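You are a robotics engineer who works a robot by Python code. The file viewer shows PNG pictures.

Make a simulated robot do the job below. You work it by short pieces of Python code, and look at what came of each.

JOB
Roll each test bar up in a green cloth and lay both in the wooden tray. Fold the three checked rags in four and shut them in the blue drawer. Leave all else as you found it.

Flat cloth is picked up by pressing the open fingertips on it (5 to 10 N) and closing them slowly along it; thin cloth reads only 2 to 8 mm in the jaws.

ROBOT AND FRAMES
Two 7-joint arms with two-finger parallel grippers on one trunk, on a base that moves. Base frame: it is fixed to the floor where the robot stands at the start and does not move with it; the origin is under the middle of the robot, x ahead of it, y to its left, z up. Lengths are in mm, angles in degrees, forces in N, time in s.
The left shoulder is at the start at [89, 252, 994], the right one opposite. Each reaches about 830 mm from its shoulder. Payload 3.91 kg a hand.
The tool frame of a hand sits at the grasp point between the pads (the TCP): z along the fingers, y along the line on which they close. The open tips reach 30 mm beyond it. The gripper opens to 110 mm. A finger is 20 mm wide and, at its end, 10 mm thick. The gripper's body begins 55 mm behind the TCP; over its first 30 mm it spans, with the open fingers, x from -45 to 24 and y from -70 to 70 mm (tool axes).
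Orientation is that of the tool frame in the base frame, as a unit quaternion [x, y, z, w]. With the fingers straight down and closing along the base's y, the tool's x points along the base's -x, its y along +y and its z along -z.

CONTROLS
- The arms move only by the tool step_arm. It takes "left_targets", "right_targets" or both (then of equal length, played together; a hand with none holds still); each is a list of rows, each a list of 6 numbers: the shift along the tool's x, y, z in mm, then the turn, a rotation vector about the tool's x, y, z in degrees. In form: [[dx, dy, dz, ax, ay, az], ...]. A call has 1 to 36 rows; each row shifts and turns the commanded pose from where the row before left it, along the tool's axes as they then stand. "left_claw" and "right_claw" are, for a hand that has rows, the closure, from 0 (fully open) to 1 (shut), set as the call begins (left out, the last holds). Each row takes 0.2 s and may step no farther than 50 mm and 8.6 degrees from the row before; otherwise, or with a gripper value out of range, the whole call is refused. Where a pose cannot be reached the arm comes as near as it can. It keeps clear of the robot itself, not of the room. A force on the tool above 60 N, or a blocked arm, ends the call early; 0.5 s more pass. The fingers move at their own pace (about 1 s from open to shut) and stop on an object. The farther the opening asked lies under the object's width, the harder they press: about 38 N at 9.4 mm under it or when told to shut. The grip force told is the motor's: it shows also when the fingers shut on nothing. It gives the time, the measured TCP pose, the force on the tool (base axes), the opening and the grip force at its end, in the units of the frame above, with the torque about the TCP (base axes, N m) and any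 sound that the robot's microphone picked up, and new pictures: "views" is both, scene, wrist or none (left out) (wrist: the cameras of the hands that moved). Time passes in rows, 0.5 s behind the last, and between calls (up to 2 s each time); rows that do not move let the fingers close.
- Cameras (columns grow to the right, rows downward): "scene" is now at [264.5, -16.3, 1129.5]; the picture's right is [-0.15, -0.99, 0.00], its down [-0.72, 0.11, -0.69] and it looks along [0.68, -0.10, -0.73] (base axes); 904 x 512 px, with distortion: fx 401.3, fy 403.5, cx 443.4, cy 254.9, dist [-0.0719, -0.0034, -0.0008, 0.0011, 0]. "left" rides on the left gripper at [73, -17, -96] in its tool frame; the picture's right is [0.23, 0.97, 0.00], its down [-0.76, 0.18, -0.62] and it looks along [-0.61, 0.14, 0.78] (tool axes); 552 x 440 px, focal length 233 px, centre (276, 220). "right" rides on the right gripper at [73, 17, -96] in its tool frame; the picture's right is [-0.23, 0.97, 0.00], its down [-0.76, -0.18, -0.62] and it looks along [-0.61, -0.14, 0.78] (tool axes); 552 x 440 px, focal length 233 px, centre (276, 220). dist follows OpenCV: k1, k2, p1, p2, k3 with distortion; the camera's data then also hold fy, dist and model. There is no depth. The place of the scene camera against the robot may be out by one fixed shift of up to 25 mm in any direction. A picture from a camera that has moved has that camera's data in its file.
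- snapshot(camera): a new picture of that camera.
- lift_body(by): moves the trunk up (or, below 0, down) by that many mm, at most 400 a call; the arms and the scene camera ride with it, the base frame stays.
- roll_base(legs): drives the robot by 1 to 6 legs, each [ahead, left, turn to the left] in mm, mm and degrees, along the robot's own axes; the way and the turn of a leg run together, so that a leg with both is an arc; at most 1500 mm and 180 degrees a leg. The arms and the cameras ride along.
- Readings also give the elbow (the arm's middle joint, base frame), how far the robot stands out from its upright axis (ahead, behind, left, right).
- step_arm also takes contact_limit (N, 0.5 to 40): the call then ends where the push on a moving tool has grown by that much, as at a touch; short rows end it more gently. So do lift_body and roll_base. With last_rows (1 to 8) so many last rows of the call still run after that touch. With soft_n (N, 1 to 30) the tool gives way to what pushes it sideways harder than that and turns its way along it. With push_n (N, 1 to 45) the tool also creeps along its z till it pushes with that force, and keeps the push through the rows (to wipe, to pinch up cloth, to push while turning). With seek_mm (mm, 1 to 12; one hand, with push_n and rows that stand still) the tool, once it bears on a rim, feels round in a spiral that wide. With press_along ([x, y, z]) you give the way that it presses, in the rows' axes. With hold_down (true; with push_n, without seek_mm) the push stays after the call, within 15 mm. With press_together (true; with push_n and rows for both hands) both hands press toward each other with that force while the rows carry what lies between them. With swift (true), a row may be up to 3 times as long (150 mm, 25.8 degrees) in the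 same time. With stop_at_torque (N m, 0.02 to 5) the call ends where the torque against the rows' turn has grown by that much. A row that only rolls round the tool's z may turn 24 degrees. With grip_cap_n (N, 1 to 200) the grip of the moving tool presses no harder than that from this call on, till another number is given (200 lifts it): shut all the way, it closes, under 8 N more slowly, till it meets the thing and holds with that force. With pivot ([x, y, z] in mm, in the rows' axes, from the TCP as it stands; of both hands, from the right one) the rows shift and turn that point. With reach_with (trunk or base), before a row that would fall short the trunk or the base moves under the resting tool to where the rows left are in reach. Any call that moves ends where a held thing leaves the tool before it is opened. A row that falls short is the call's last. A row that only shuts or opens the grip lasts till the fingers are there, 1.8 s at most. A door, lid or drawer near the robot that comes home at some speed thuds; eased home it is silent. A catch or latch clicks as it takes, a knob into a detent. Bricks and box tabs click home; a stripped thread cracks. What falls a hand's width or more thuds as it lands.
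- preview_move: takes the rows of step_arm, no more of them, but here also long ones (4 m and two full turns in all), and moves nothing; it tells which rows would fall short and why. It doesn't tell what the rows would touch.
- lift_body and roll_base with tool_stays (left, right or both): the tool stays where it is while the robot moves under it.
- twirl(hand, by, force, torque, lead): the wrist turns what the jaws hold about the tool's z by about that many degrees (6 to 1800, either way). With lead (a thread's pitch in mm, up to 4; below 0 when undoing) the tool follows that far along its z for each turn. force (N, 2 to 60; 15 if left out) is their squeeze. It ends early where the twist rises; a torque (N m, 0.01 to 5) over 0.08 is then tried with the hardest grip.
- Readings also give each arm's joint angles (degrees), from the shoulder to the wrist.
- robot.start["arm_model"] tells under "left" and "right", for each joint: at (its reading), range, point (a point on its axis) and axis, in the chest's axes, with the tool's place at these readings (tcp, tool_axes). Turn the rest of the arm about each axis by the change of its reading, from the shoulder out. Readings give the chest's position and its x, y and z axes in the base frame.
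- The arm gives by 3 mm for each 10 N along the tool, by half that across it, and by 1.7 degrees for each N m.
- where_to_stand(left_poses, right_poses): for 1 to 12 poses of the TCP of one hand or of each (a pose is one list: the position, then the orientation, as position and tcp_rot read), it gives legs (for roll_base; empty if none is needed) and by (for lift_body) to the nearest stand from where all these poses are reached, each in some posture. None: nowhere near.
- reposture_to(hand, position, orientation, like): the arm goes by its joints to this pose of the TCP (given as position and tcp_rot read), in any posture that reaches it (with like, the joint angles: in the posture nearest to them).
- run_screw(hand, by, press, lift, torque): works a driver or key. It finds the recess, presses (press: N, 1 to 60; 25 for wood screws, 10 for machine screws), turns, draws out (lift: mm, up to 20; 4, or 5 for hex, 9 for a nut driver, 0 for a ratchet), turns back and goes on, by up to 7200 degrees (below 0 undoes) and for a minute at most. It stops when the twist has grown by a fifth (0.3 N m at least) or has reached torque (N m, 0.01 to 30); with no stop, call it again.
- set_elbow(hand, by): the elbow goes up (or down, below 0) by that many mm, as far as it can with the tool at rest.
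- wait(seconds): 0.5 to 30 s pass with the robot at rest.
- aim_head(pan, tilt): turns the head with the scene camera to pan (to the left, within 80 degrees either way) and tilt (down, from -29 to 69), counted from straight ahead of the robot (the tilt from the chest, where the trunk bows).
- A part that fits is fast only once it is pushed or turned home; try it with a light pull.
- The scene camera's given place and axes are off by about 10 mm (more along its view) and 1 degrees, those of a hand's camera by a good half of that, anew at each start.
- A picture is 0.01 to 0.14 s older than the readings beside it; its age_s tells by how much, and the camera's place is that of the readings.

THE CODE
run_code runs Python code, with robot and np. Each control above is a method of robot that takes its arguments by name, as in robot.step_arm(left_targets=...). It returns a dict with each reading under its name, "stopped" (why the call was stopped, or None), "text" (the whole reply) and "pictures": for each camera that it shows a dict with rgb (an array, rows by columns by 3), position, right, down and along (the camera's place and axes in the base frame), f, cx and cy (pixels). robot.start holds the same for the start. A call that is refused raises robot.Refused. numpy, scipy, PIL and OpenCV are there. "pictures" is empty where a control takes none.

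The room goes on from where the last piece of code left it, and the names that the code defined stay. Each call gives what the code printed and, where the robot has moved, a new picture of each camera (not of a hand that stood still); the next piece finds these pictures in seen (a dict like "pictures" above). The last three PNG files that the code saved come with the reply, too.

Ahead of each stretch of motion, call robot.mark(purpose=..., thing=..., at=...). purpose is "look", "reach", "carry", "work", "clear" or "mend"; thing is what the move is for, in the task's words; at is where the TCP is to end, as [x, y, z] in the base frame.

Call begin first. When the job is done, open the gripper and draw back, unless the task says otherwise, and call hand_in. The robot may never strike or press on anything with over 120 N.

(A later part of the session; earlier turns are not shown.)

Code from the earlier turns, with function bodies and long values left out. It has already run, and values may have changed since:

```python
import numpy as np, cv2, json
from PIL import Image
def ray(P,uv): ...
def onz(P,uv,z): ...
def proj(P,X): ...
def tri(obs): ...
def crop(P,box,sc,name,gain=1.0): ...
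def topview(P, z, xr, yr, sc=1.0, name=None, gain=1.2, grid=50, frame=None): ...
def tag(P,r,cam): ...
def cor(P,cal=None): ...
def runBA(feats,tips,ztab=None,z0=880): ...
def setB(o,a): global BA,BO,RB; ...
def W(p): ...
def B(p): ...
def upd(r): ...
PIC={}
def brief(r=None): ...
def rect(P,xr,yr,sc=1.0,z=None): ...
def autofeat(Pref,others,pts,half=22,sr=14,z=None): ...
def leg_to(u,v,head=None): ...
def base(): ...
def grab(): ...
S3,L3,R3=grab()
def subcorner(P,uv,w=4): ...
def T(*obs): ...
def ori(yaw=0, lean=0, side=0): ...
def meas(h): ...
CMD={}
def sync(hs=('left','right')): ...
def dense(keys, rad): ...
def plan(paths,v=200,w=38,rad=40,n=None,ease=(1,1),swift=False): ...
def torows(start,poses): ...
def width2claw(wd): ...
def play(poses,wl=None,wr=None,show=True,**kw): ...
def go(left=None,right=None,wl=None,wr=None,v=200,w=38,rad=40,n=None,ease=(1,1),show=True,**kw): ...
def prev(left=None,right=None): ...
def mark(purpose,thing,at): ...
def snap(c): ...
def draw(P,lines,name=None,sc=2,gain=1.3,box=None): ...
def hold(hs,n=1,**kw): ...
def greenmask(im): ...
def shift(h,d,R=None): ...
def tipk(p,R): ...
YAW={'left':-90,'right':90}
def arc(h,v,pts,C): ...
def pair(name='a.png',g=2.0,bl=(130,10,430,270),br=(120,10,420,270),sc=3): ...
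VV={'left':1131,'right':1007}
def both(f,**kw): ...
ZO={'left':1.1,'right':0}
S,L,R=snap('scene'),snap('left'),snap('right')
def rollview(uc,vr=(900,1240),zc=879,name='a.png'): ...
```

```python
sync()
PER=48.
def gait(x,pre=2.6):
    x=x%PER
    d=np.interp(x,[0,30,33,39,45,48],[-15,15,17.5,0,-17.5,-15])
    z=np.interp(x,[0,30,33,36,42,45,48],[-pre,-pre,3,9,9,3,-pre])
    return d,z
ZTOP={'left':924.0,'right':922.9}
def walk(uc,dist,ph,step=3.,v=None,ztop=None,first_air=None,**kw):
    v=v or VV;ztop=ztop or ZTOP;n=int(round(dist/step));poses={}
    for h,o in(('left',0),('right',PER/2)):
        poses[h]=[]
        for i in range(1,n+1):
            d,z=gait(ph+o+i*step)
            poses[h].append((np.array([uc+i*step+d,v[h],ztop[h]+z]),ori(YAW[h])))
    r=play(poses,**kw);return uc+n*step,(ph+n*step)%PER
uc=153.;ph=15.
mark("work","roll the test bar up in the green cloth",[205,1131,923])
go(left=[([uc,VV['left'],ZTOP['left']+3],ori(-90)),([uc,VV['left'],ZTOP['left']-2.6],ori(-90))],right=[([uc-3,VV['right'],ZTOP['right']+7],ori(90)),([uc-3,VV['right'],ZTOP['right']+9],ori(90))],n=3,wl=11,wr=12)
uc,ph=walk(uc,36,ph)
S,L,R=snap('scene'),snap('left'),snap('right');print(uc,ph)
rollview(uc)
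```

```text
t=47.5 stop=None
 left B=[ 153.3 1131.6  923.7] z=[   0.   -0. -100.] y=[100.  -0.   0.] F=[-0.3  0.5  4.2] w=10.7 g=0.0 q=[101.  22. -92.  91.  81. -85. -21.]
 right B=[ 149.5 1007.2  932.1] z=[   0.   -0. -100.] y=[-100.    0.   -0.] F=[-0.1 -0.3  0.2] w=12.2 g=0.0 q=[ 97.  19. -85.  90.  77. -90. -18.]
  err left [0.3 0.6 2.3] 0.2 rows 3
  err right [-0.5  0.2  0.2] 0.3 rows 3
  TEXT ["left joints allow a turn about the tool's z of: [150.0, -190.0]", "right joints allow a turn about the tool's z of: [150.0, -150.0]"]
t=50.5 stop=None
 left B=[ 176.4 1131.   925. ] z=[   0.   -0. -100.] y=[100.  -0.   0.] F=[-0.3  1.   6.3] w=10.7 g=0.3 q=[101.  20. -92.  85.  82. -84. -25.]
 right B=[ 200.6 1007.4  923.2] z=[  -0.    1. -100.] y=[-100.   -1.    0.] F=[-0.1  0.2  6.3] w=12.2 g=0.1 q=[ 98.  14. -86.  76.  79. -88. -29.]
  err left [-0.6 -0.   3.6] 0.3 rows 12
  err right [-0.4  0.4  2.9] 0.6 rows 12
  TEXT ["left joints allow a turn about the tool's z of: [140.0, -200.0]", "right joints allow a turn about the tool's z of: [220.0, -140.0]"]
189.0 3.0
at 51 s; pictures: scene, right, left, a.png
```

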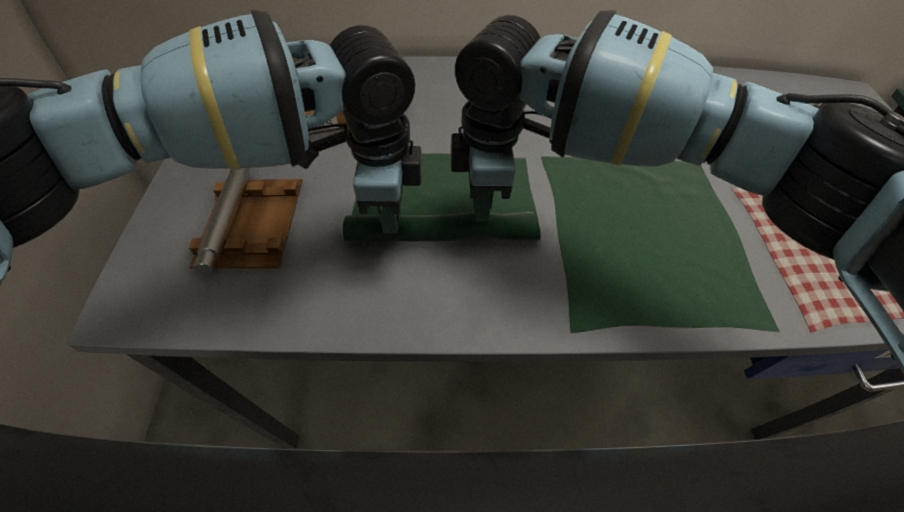

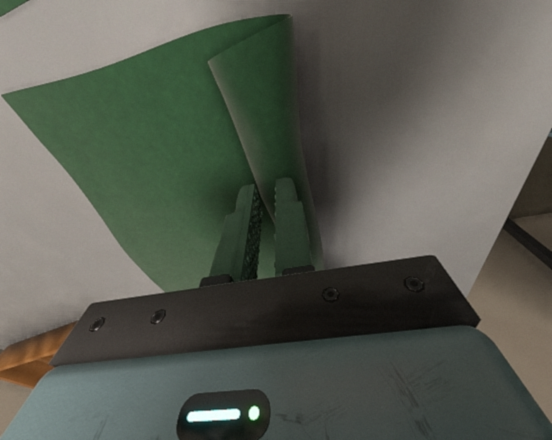

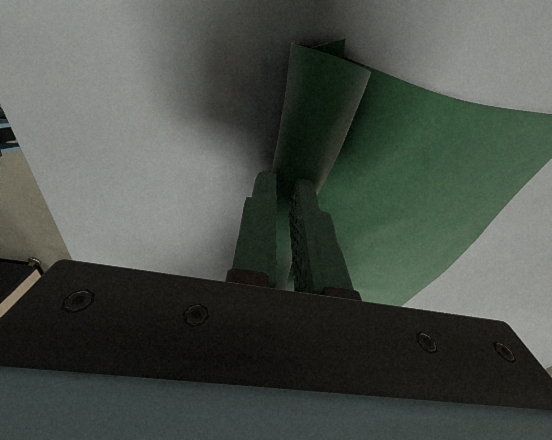

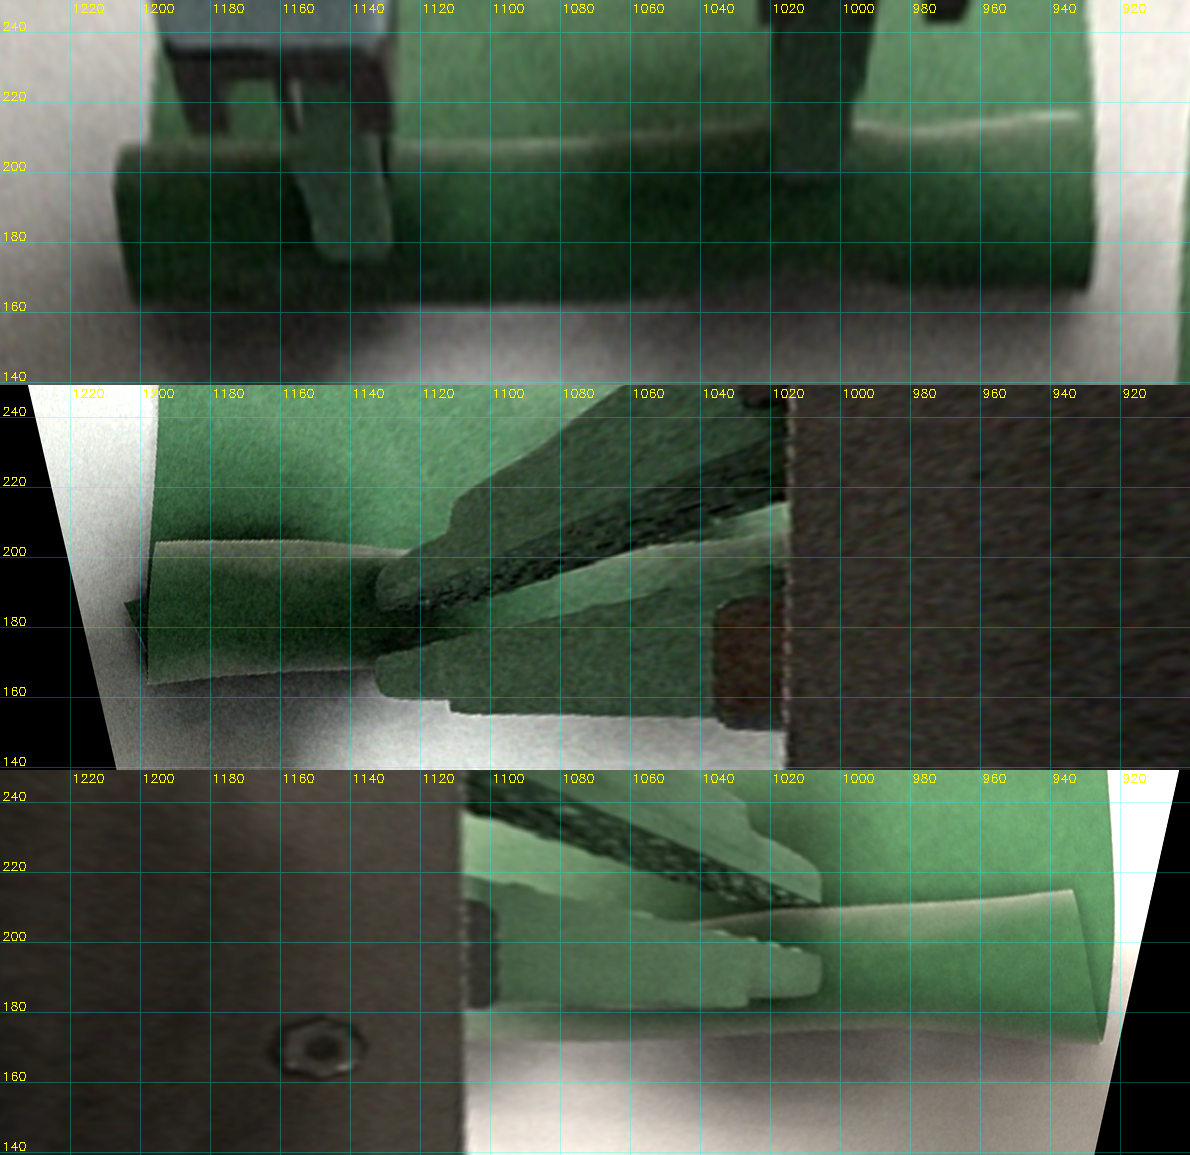

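```python
mark("work","roll the test bar up in the green cloth",[224,1131,924])
ZTOP={'left':924.6,'right':923.3}
uc,ph=walk(uc-1,48,ph)
S,L,R=snap('scene'),snap('left'),snap('right');print(uc,ph)
rollview(uc)
```

```text
t=54.1 stop=None
 left B=[ 223.2 1131.5  924.7] z=[   0.   -0. -100.] y=[100.  -0.   0.] F=[-0.6  0.9  4.3] w=10.7 g=0.1 q=[101.  15. -91.  71.  83. -84. -34.]
 right B=[ 247.  1007.6  923.2] z=[  -0.    1. -100.] y=[-100.   -1.    0.] F=[0.1 0.8 6.1] w=12.2 g=0.0 q=[ 98.   8. -84.  59.  78. -88. -39.]
  err left [-0.8  0.5  2.7] 0.2 rows 16
  err right [-1.   0.6  2.5] 0.6 rows 16
  TEXT ["left joints allow a turn about the tool's z of: [130.0, -210.0]", "right joints allow a turn about the tool's z of: [210.0, -130.0]"]
236.0 3.0
at 54 s; pictures: scene, right, left, a.png
```

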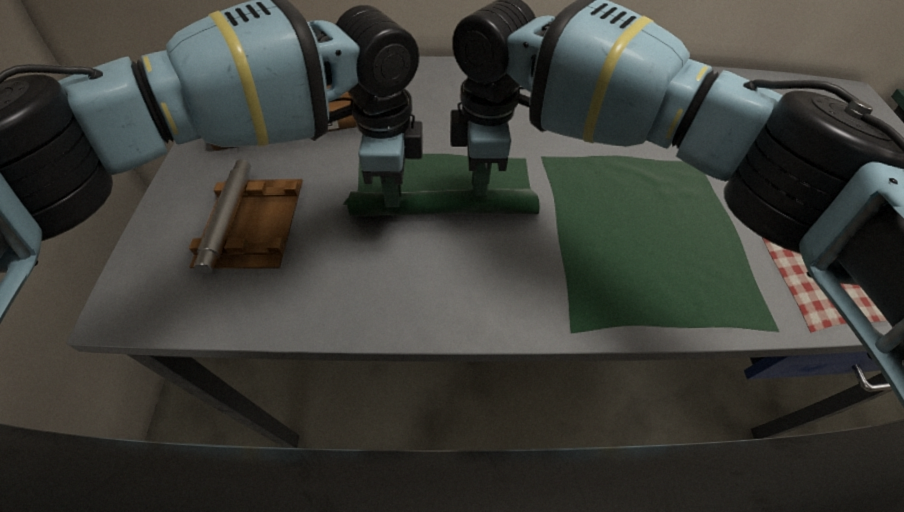

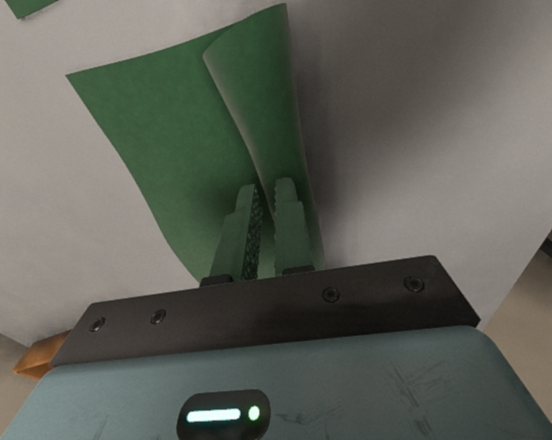

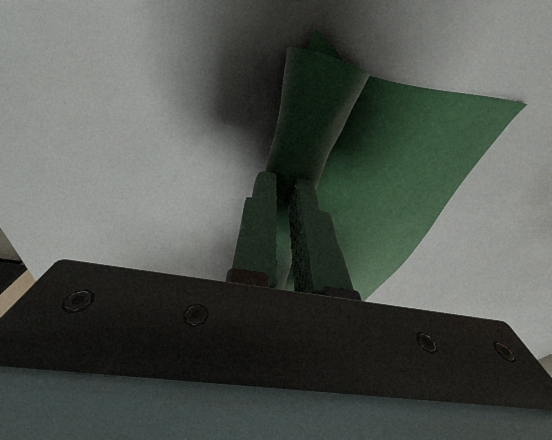

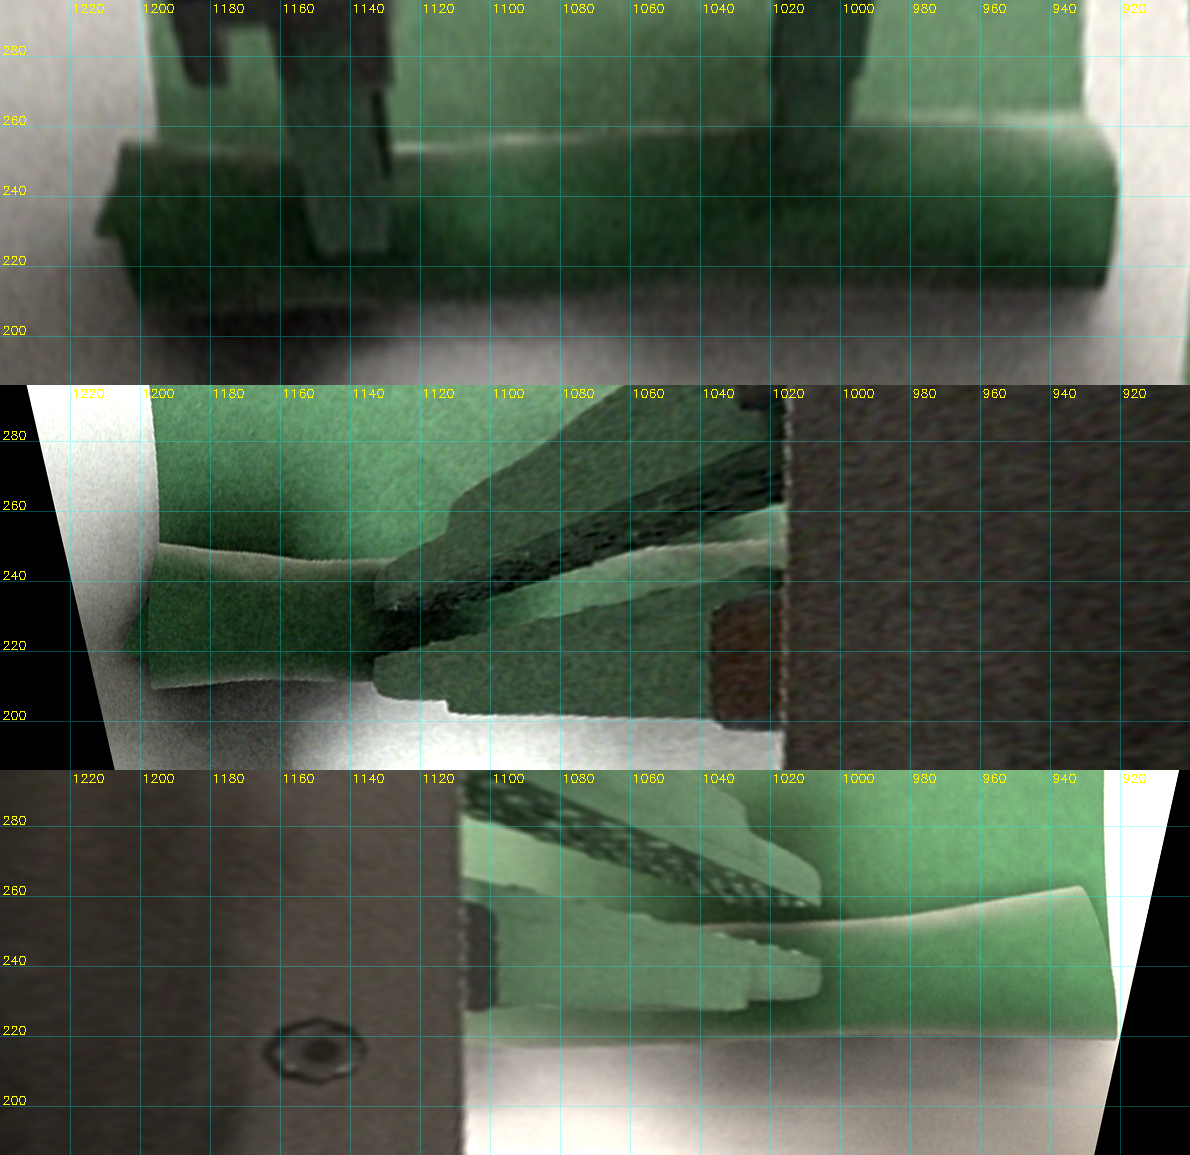

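```python
r=upd(robot.roll_base(legs=[[115,0,0]],tool_stays='both'));brief();print(base())
for h in CMD: print(h,meas(h)[0]-CMD[h][0])
S,L,R=snap('scene'),snap('left'),snap('right')
rollview(uc)
```

```text
t=57.1 stop=None
 left B=[ 222.7 1130.9  924.1] z=[   0.   -0. -100.] y=[100.  -0.   0.] F=[-0.   0.8  4. ] w=10.7 g=0.5 q=[100.  25. -93. 102.  80. -85. -13.]
 right B=[ 247.  1007.7  923.4] z=[  -0.    0. -100.] y=[-100.   -1.    0.] F=[-0.2  1.1  5.9] w=12.2 g=0.6 q=[ 96.  20. -87.  94.  77. -89. -16.]
(array([-228.9, 1057.3]), np.float64(0.29))
left [-1.3 -0.1  2.1]
right [-1.   0.7  2.7]
at 57 s; pictures: scene, a.png
```

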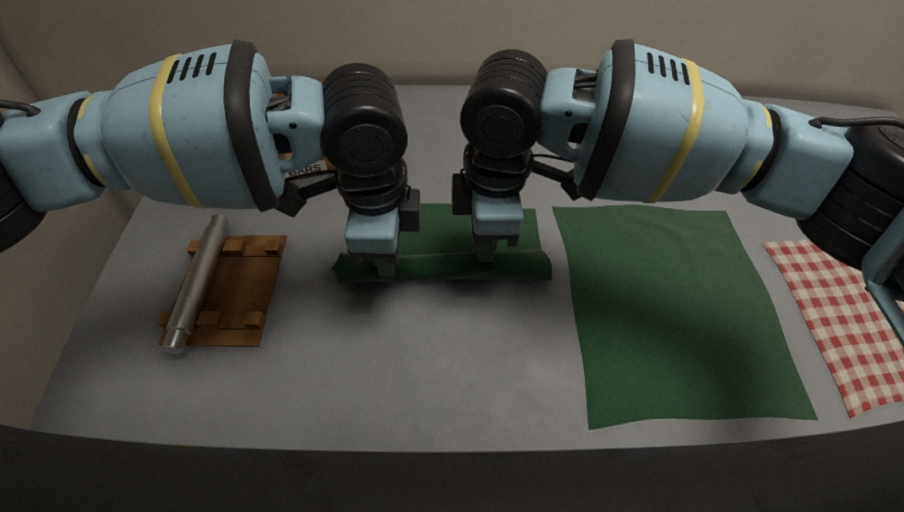

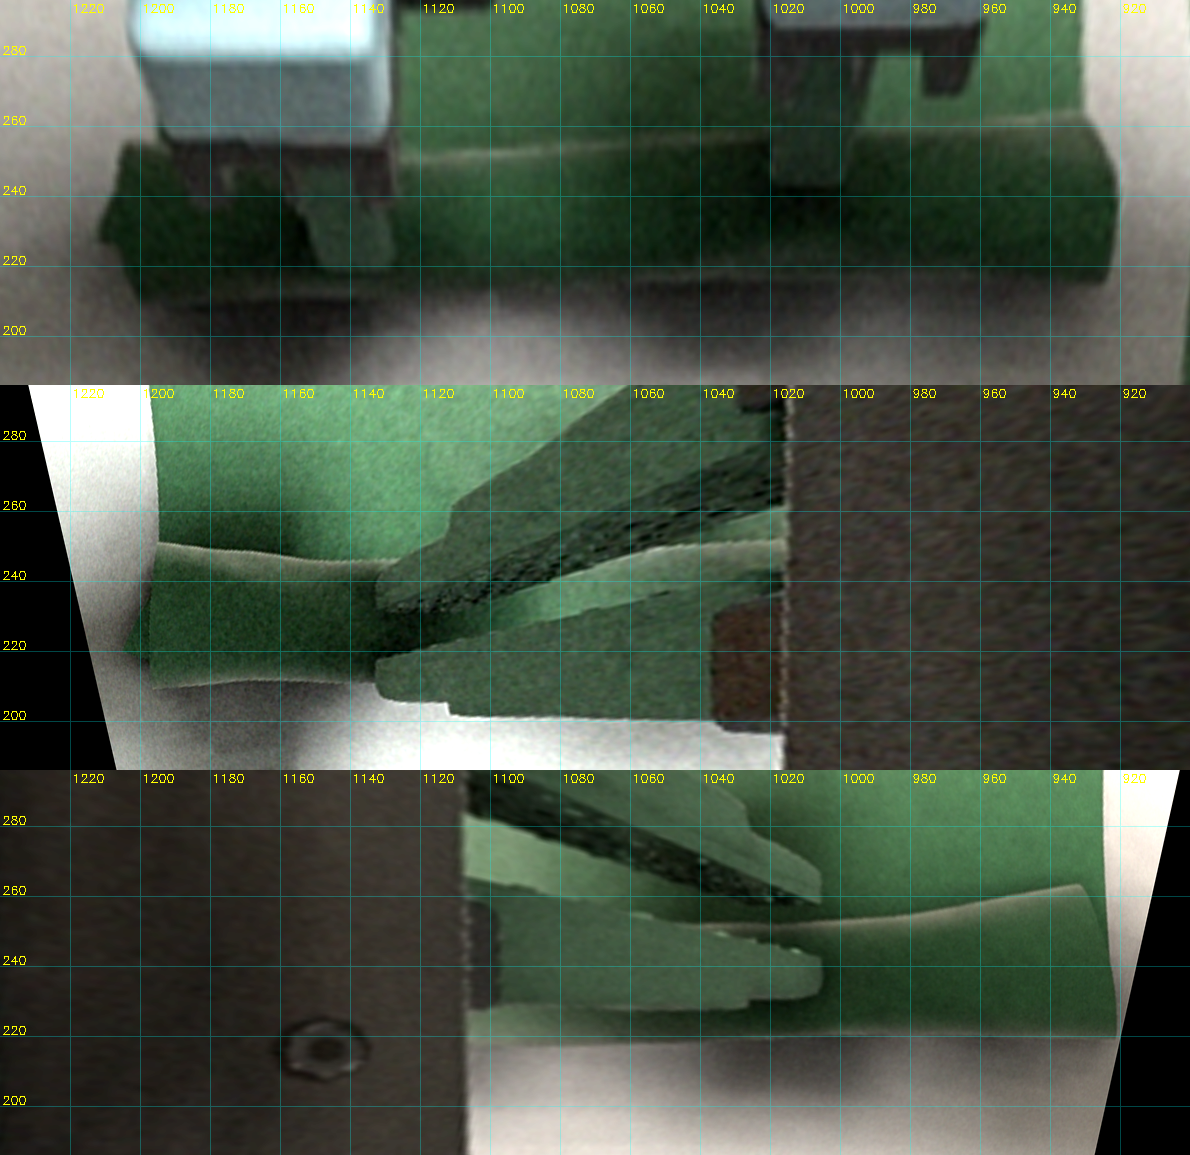

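```python
def walk(uc,dist,ph,step=3.,v=None,ztop=None,sk=0,**kw):
    v=v or VV;ztop=ztop or ZTOP;n=int(round(dist/step));poses={}
    for h,o,sg in(('left',0,-1),('right',PER/2,1)):
        poses[h]=[]
        for i in range(1,n+1):
            d,z=gait(ph+o+i*step)
            poses[h].append((np.array([uc+i*step*0.975+d+sg*sk*min(1,i/8),v[h],ztop[h]+z]),ori(YAW[h])))
    r=play(poses,**kw);return uc+n*step*0.975,(ph+n*step)%PER
mark("work","roll the test bar up in the green cloth",[270,1131,924])
uc,ph=walk(uc-1.5,48,ph,sk=2)
S,L,R=snap('scene'),snap('left'),snap('right');print(uc,ph)
rollview(uc)
```

```text
t=60.8 stop=None
 left B=[ 266.8 1131.1  924.6] z=[  -0.   -0. -100.] y=[100.  -0.  -0.] F=[-0.3  0.5  0.5] w=10.7 g=0.0 q=[100.  22. -91.  92.  81. -86. -21.]
 right B=[ 295.4 1008.   923.3] z=[  -0.   -0. -100.] y=[-100.   -1.    0.] F=[-0.1 -0.   0.2] w=12.2 g=0.1 q=[ 97.  16. -85.  82.  77. -89. -25.]
  err left [-0.5  0.1  2.6] 0.2 rows 16
  err right [0.1 1.  2.6] 0.3 rows 16
  TEXT ["left joints allow a turn about the tool's z of: [150.0, -200.0]", "right joints allow a turn about the tool's z of: [200.0, -140.0]"]
281.3 3.0
at 61 s; pictures: scene, right, left, a.png
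```

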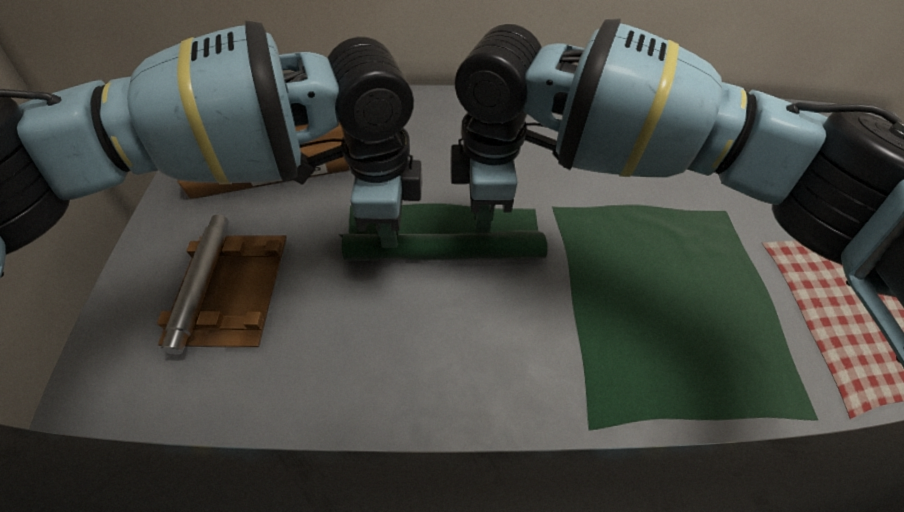

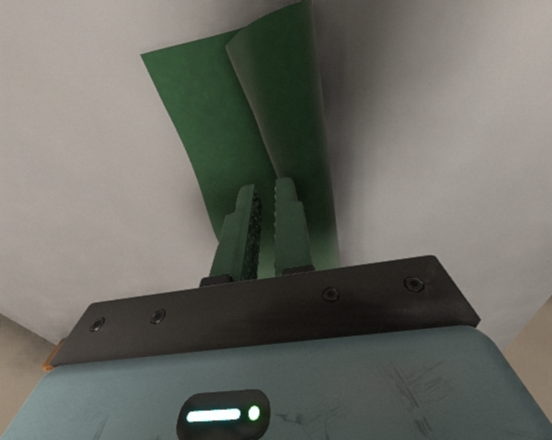

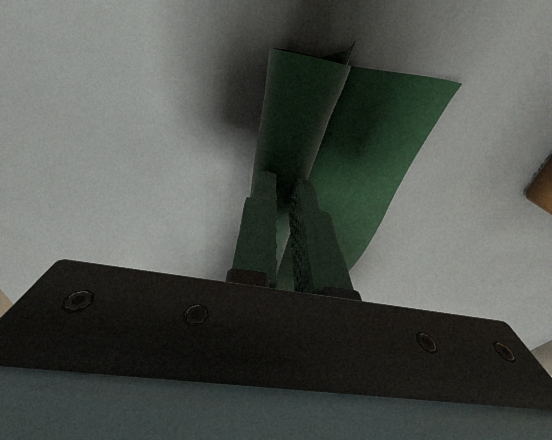

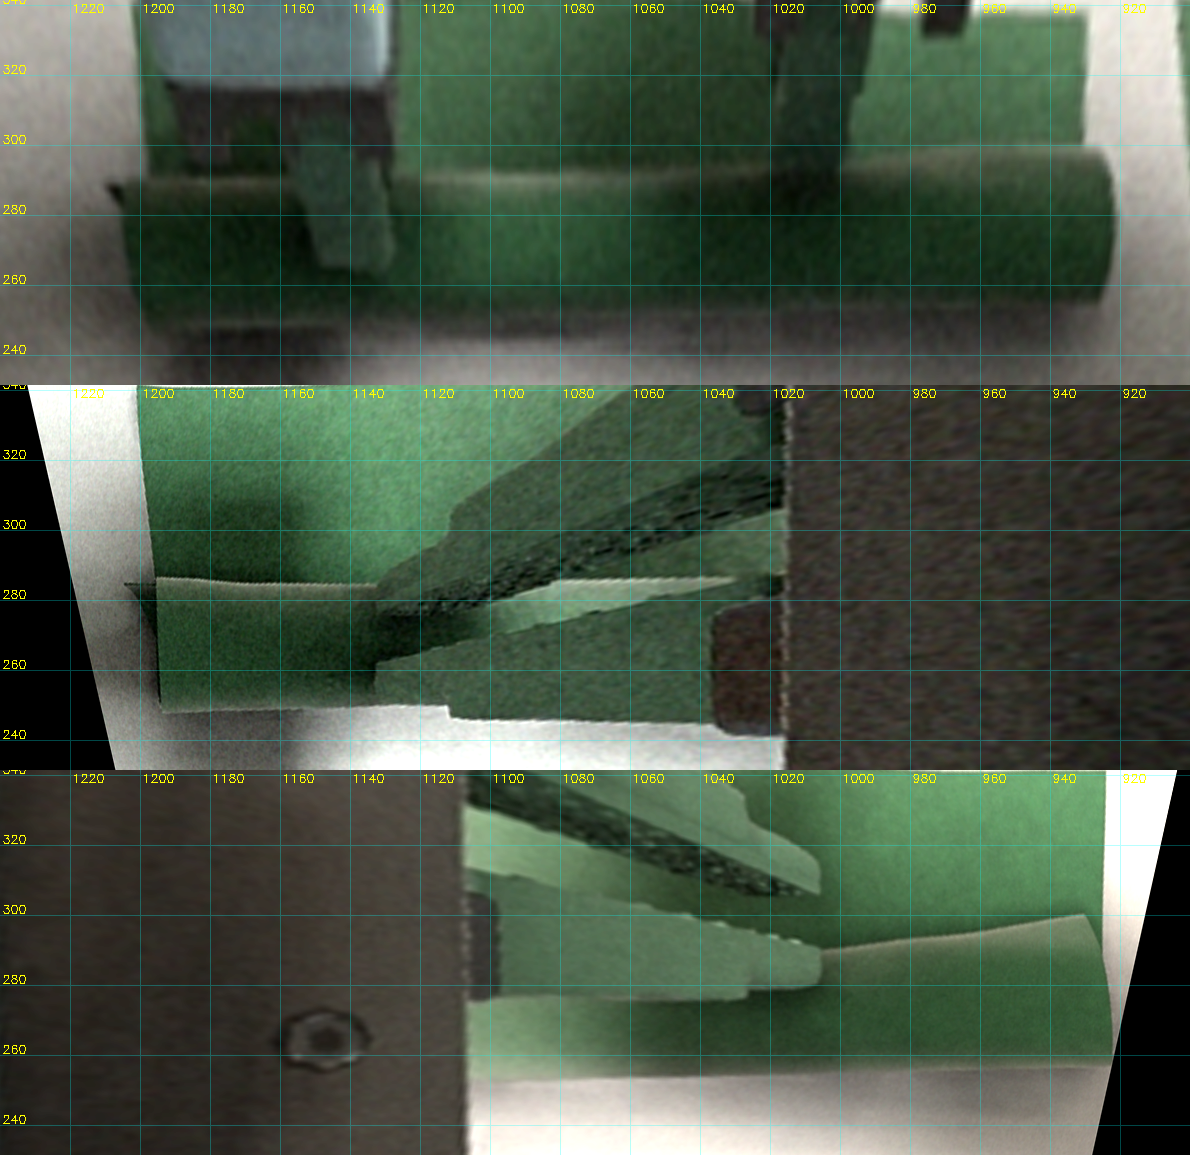

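```python
sync();uc=269.;ph=15.
ZTOP={'left':924.8,'right':923.5}
mark("work","roll the test bar up in the green cloth",[315,1131,924])
go(left=[([uc-1,VV['left'],ZTOP['left']],ori(-90)),([uc-1,VV['left'],ZTOP['left']-2.6],ori(-90))],right=[([293,VV['right'],ZTOP['right']+9],ori(90)),([uc+2,VV['right'],ZTOP['right']+9],ori(90))],n=3,rad=4,show=False)
uc,ph=walk(uc,48,ph,sk=2)
S,L,R=snap('scene'),snap('left'),snap('right');print(uc,ph)
rollview(uc)
```

```text
TEXT ["left joints allow a turn about the tool's z of: [150.0, -200.0]", "right joints allow a turn about the tool's z of: [150.0, -150.0]"]
t=65.7 stop=None
 left B=[ 313.4 1131.3  924.1] z=[   1.   -0. -100.] y=[100.  -0.   1.] F=[-1.   0.4  4.6] w=10.7 g=0.1 q=[101.  18. -90.  79.  82. -85. -29.]
 right B=[ 316.5 1006.7  932.4] z=[   0.    0. -100.] y=[-100.   -0.   -0.] F=[-0.   0.1  0. ] w=12.2 g=0.0 q=[ 98.  15. -84.  76.  78. -89. -28.]
  err left [-0.4  0.3  1.9] 0.4 rows 16
  err right [-1.3 -0.3 -0.1] 0.2 rows 16
  TEXT ["left joints allow a turn about the tool's z of: [140.0, -200.0]", "right joints allow a turn about the tool's z of: [150.0, -140.0]"]
315.8 15.0
at 66 s; pictures: scene, right, left, a.png
```

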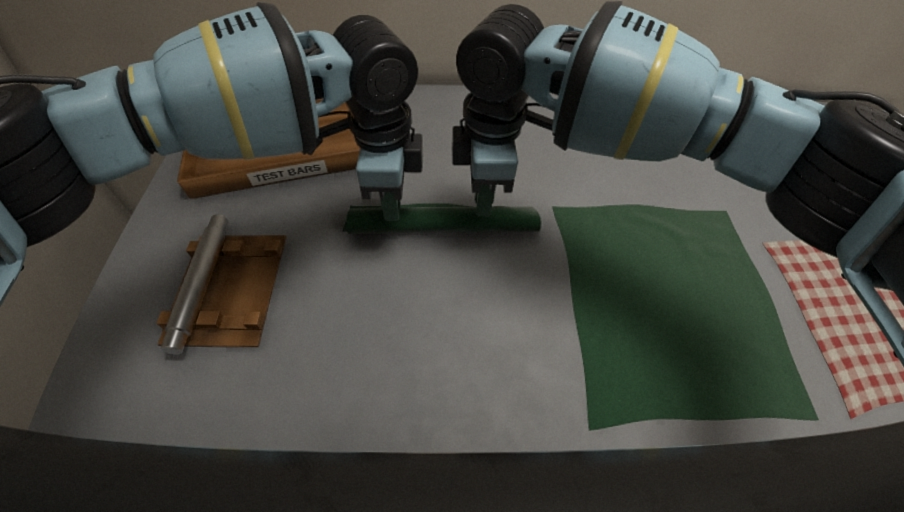

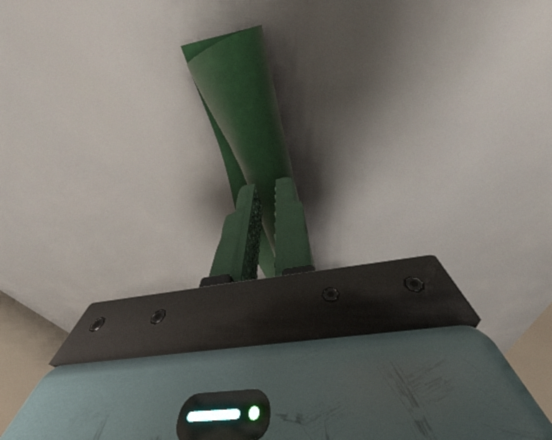

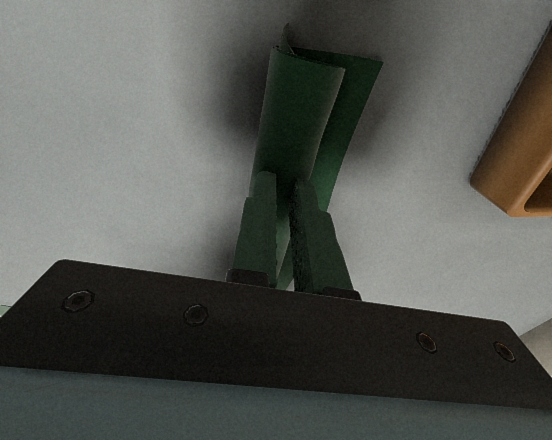

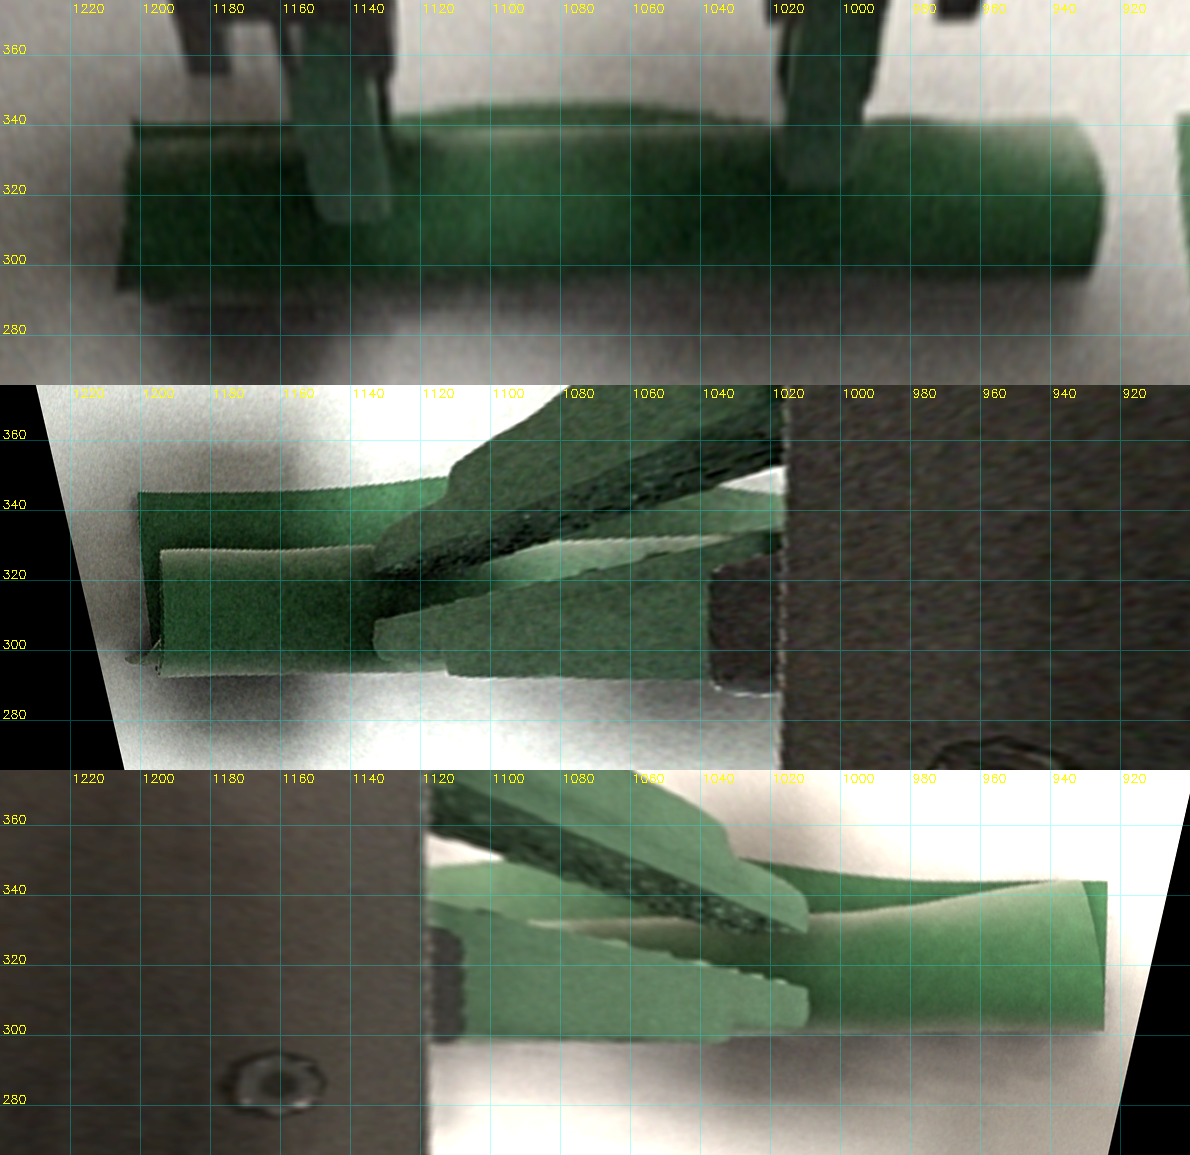

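```python
mark("work","roll the test bar up in the green cloth",[348,1131,924])
uc,ph=walk(uc-1,42,ph,sk=2)
S,L,R=snap('scene'),snap('left'),snap('right');print(uc,ph)
rollview(uc)
for z in(862,):
    print('bottom',B(onz(cor(S3),[(277,284.5),(446,273.5)],z)))
for z in(895,900,905):
    print(z,B(onz(cor(S3),[(272,266),(448.5,256),(437,201),(293,208)],z)))
print(T((S3,(448.5,256)),(L3,(243.5,207))),T((S3,(437,201)),(L3,(250,275))))
crop(L3,(220,170,430,300),5,'b.png',1.3)
```

```text
t=68.9 stop=None
 left B=[ 349.  1131.6  925.6] z=[   1.   -0. -100.] y=[100.  -0.   1.] F=[0.3 1.2 6. ] w=10.7 g=0.7 q=[102.  14. -90.  68.  83. -84. -36.]
 right B=[ 374.2 1007.7  926.3] z=[  -0.    0. -100.] y=[-100.   -0.    0.] F=[ 0.1 -0.2  0.2] w=12.2 g=0.0 q=[ 99.   7. -84.  55.  78. -87. -42.]
  err left [1.3 0.6 3.4] 0.5 rows 14
  err right [-1.   0.7 -0.2] 0.2 rows 14
  TEXT ["left joints allow a turn about the tool's z of: [130.0, -210.0]", "right joints allow a turn about the tool's z of: [220.0, -130.0]"]
355.75 9.0
bottom [[ 371.1 1467.8  862. ]
 [ 450.9 1157.2  862. ]]
895 [[ 384.2 1475.8  895. ]
 [ 463.5 1154.5  895. ]
 [ 671.4 1207.8  895. ]
 [ 591.8 1529.3  895. ]]
900 [[ 378.4 1471.6  900. ]
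 [ 456.9 1153.7  900. ]
 [ 662.5 1206.5  900. ]
 [ 583.7 1524.4  900. ]]
905 [[ 372.6 1467.3  905. ]
 [ 450.2 1153.   905. ]
 [ 653.6 1205.1  905. ]
 [ 575.7 1519.6  905. ]]
(array([ 436.2, 1151. ,  915.7]), [array([ 0.2, -0. ]), array([ 0.2, -0. ])]) (array([ 645.4, 1201.2,  910.6]), [array([ 1.2, -0.3]), array([ 1.1, -0.2])])
at 69 s; pictures: scene, right, left, a.png, b.png
```

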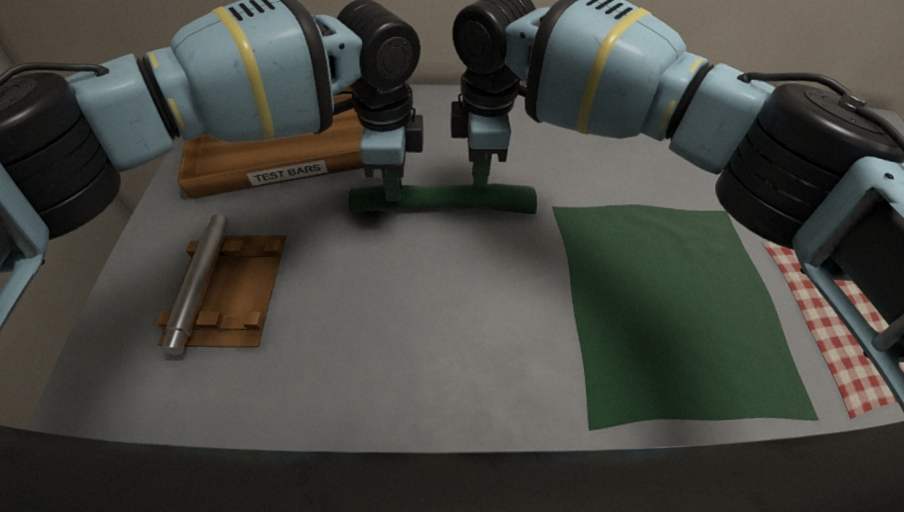

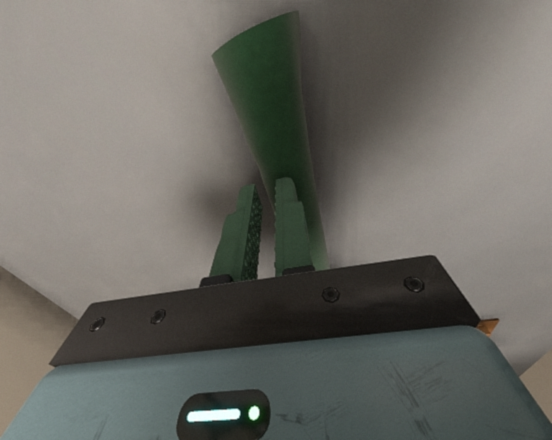

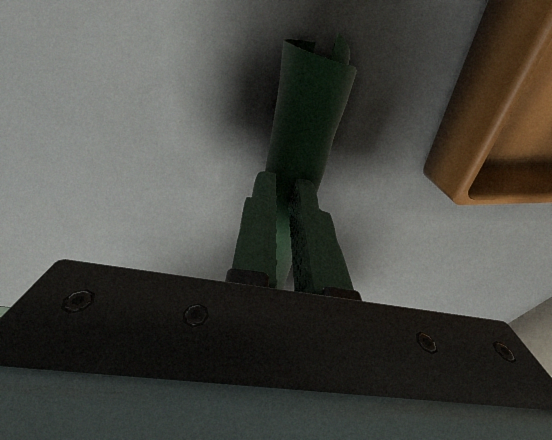

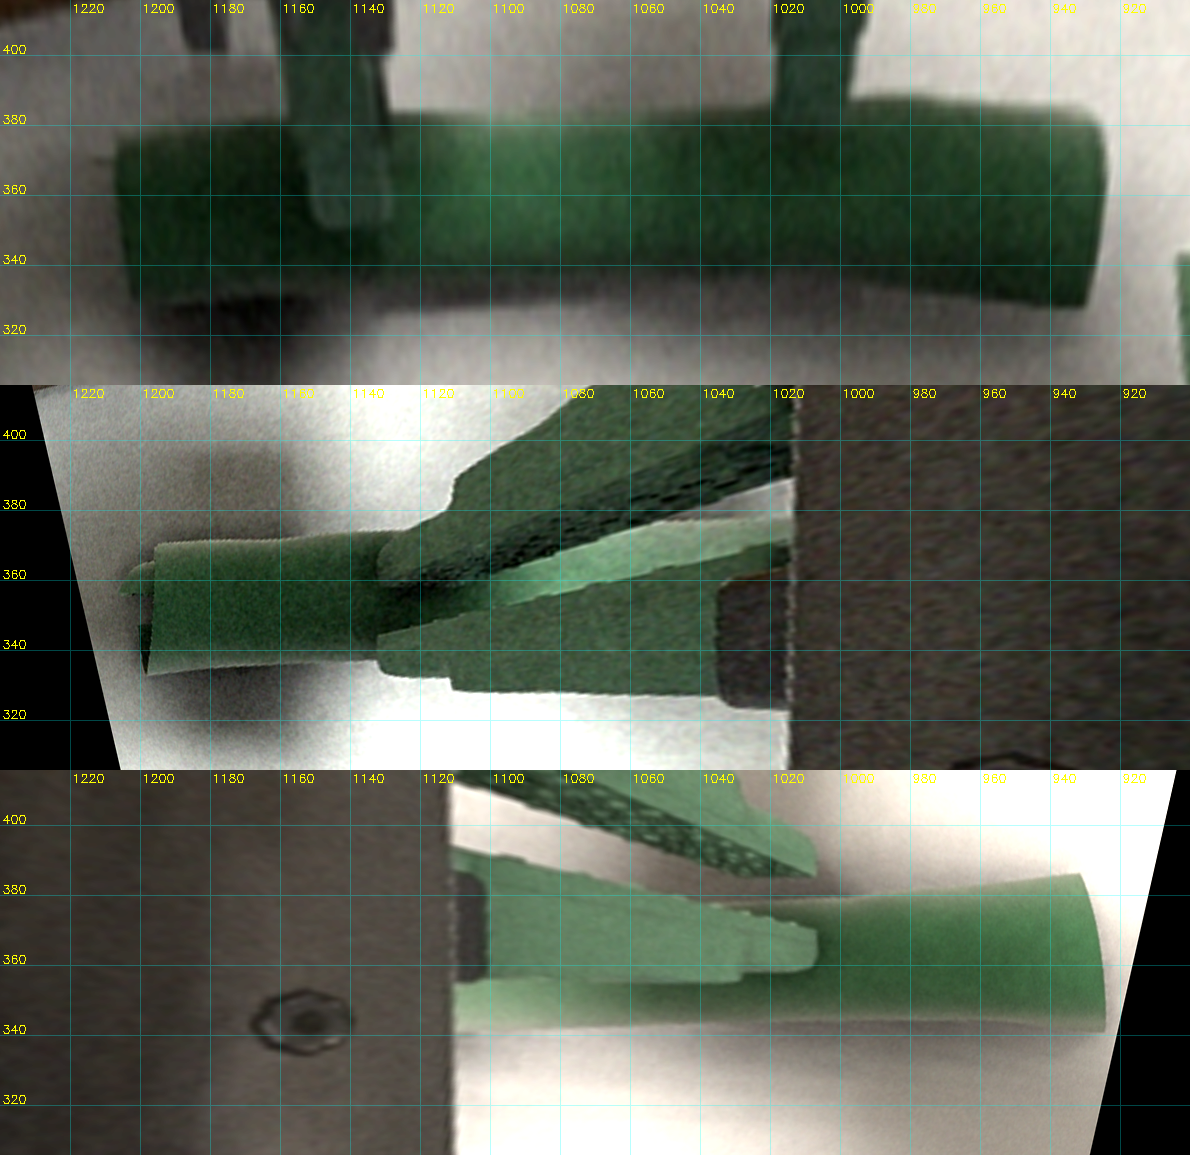

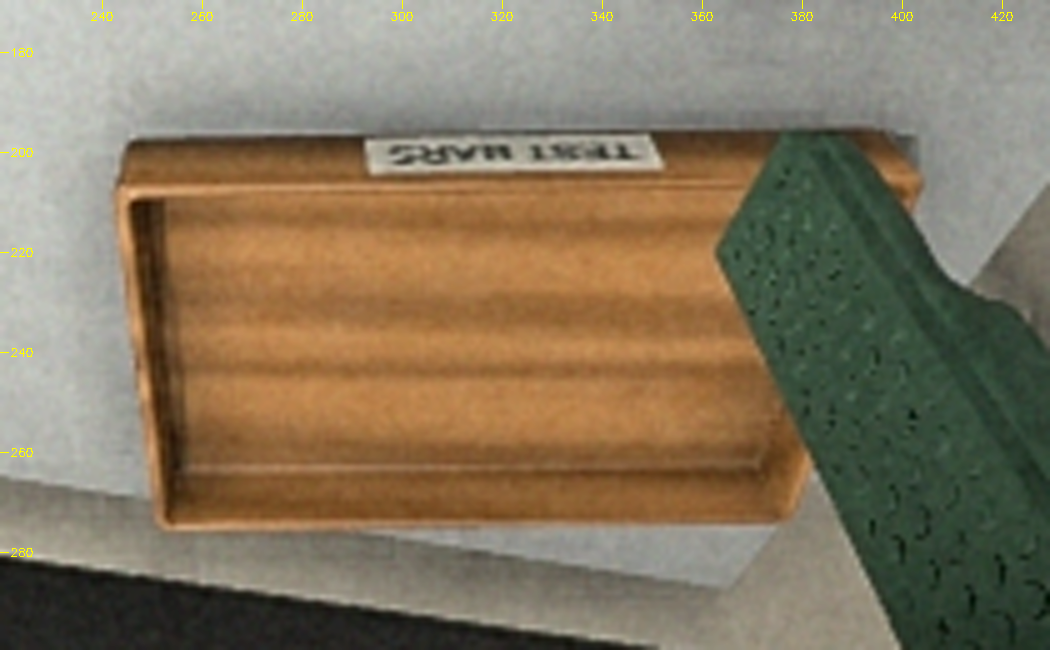

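```python
def ck(c,R,d=23): return (np.array(c,float)-d*R[:,2],R)   # TCP for a held roll with centre c
mark("reach","first rolled test bar",[354,1068,903])
Rg=ori(-87.5,-10)
go(left=[shift('left',[0,0,22]),([350,1110,955],ori(-89,-4)),ck([358,1068,880],Rg,62)],
   right=[shift('right',[0,-5,30]),([330,900,1010],ori(85,-8)),([215,790,1060],ori(80,-10))],wl=None,v=170,rad=25)
hold(['left'],1,wl=58,show=False)
S,L=snap('scene'),snap('left')
ims=[topview(cor(PIC[c]),880,(300,420),(900,1240),3.5,None,grid=20,frame=W,gain=2.0) for c in('scene','left')]
Image.fromarray(np.vstack(ims)).save('a.png')
```

```text
t=71.9 stop=None
 left B=[ 347.1 1067.4  940.5] z=[ 18.   0. -98.] y=[98.  4. 18.] F=[-0.6  0.4  0. ] w=10.7 g=0.2 q=[103.   8. -92.  71.  76. -80. -23.]
 right B=[ 213.7  790.1 1058.9] z=[ 18.   0. -98.] y=[-97.  18. -17.] F=[ 0.3 -0.1  0. ] w=12.2 g=0.1 q=[106.  59. -76. 122.  85. -95. -18.]
  err left [-0.2 -0.6 -0.6] 0.3 rows 12
  err right [-1.3  0.1 -1.1] 0.3 rows 12
  TEXT ["left joints allow a turn about the tool's z of: [150.0, -200.0]", "right joints allow a turn about the tool's z of: [190.0, -150.0]"]
  TEXT ["left joints allow a turn about the tool's z of: [150.0, -200.0]"]
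at 73 s; pictures: scene, right, left, a.png
```

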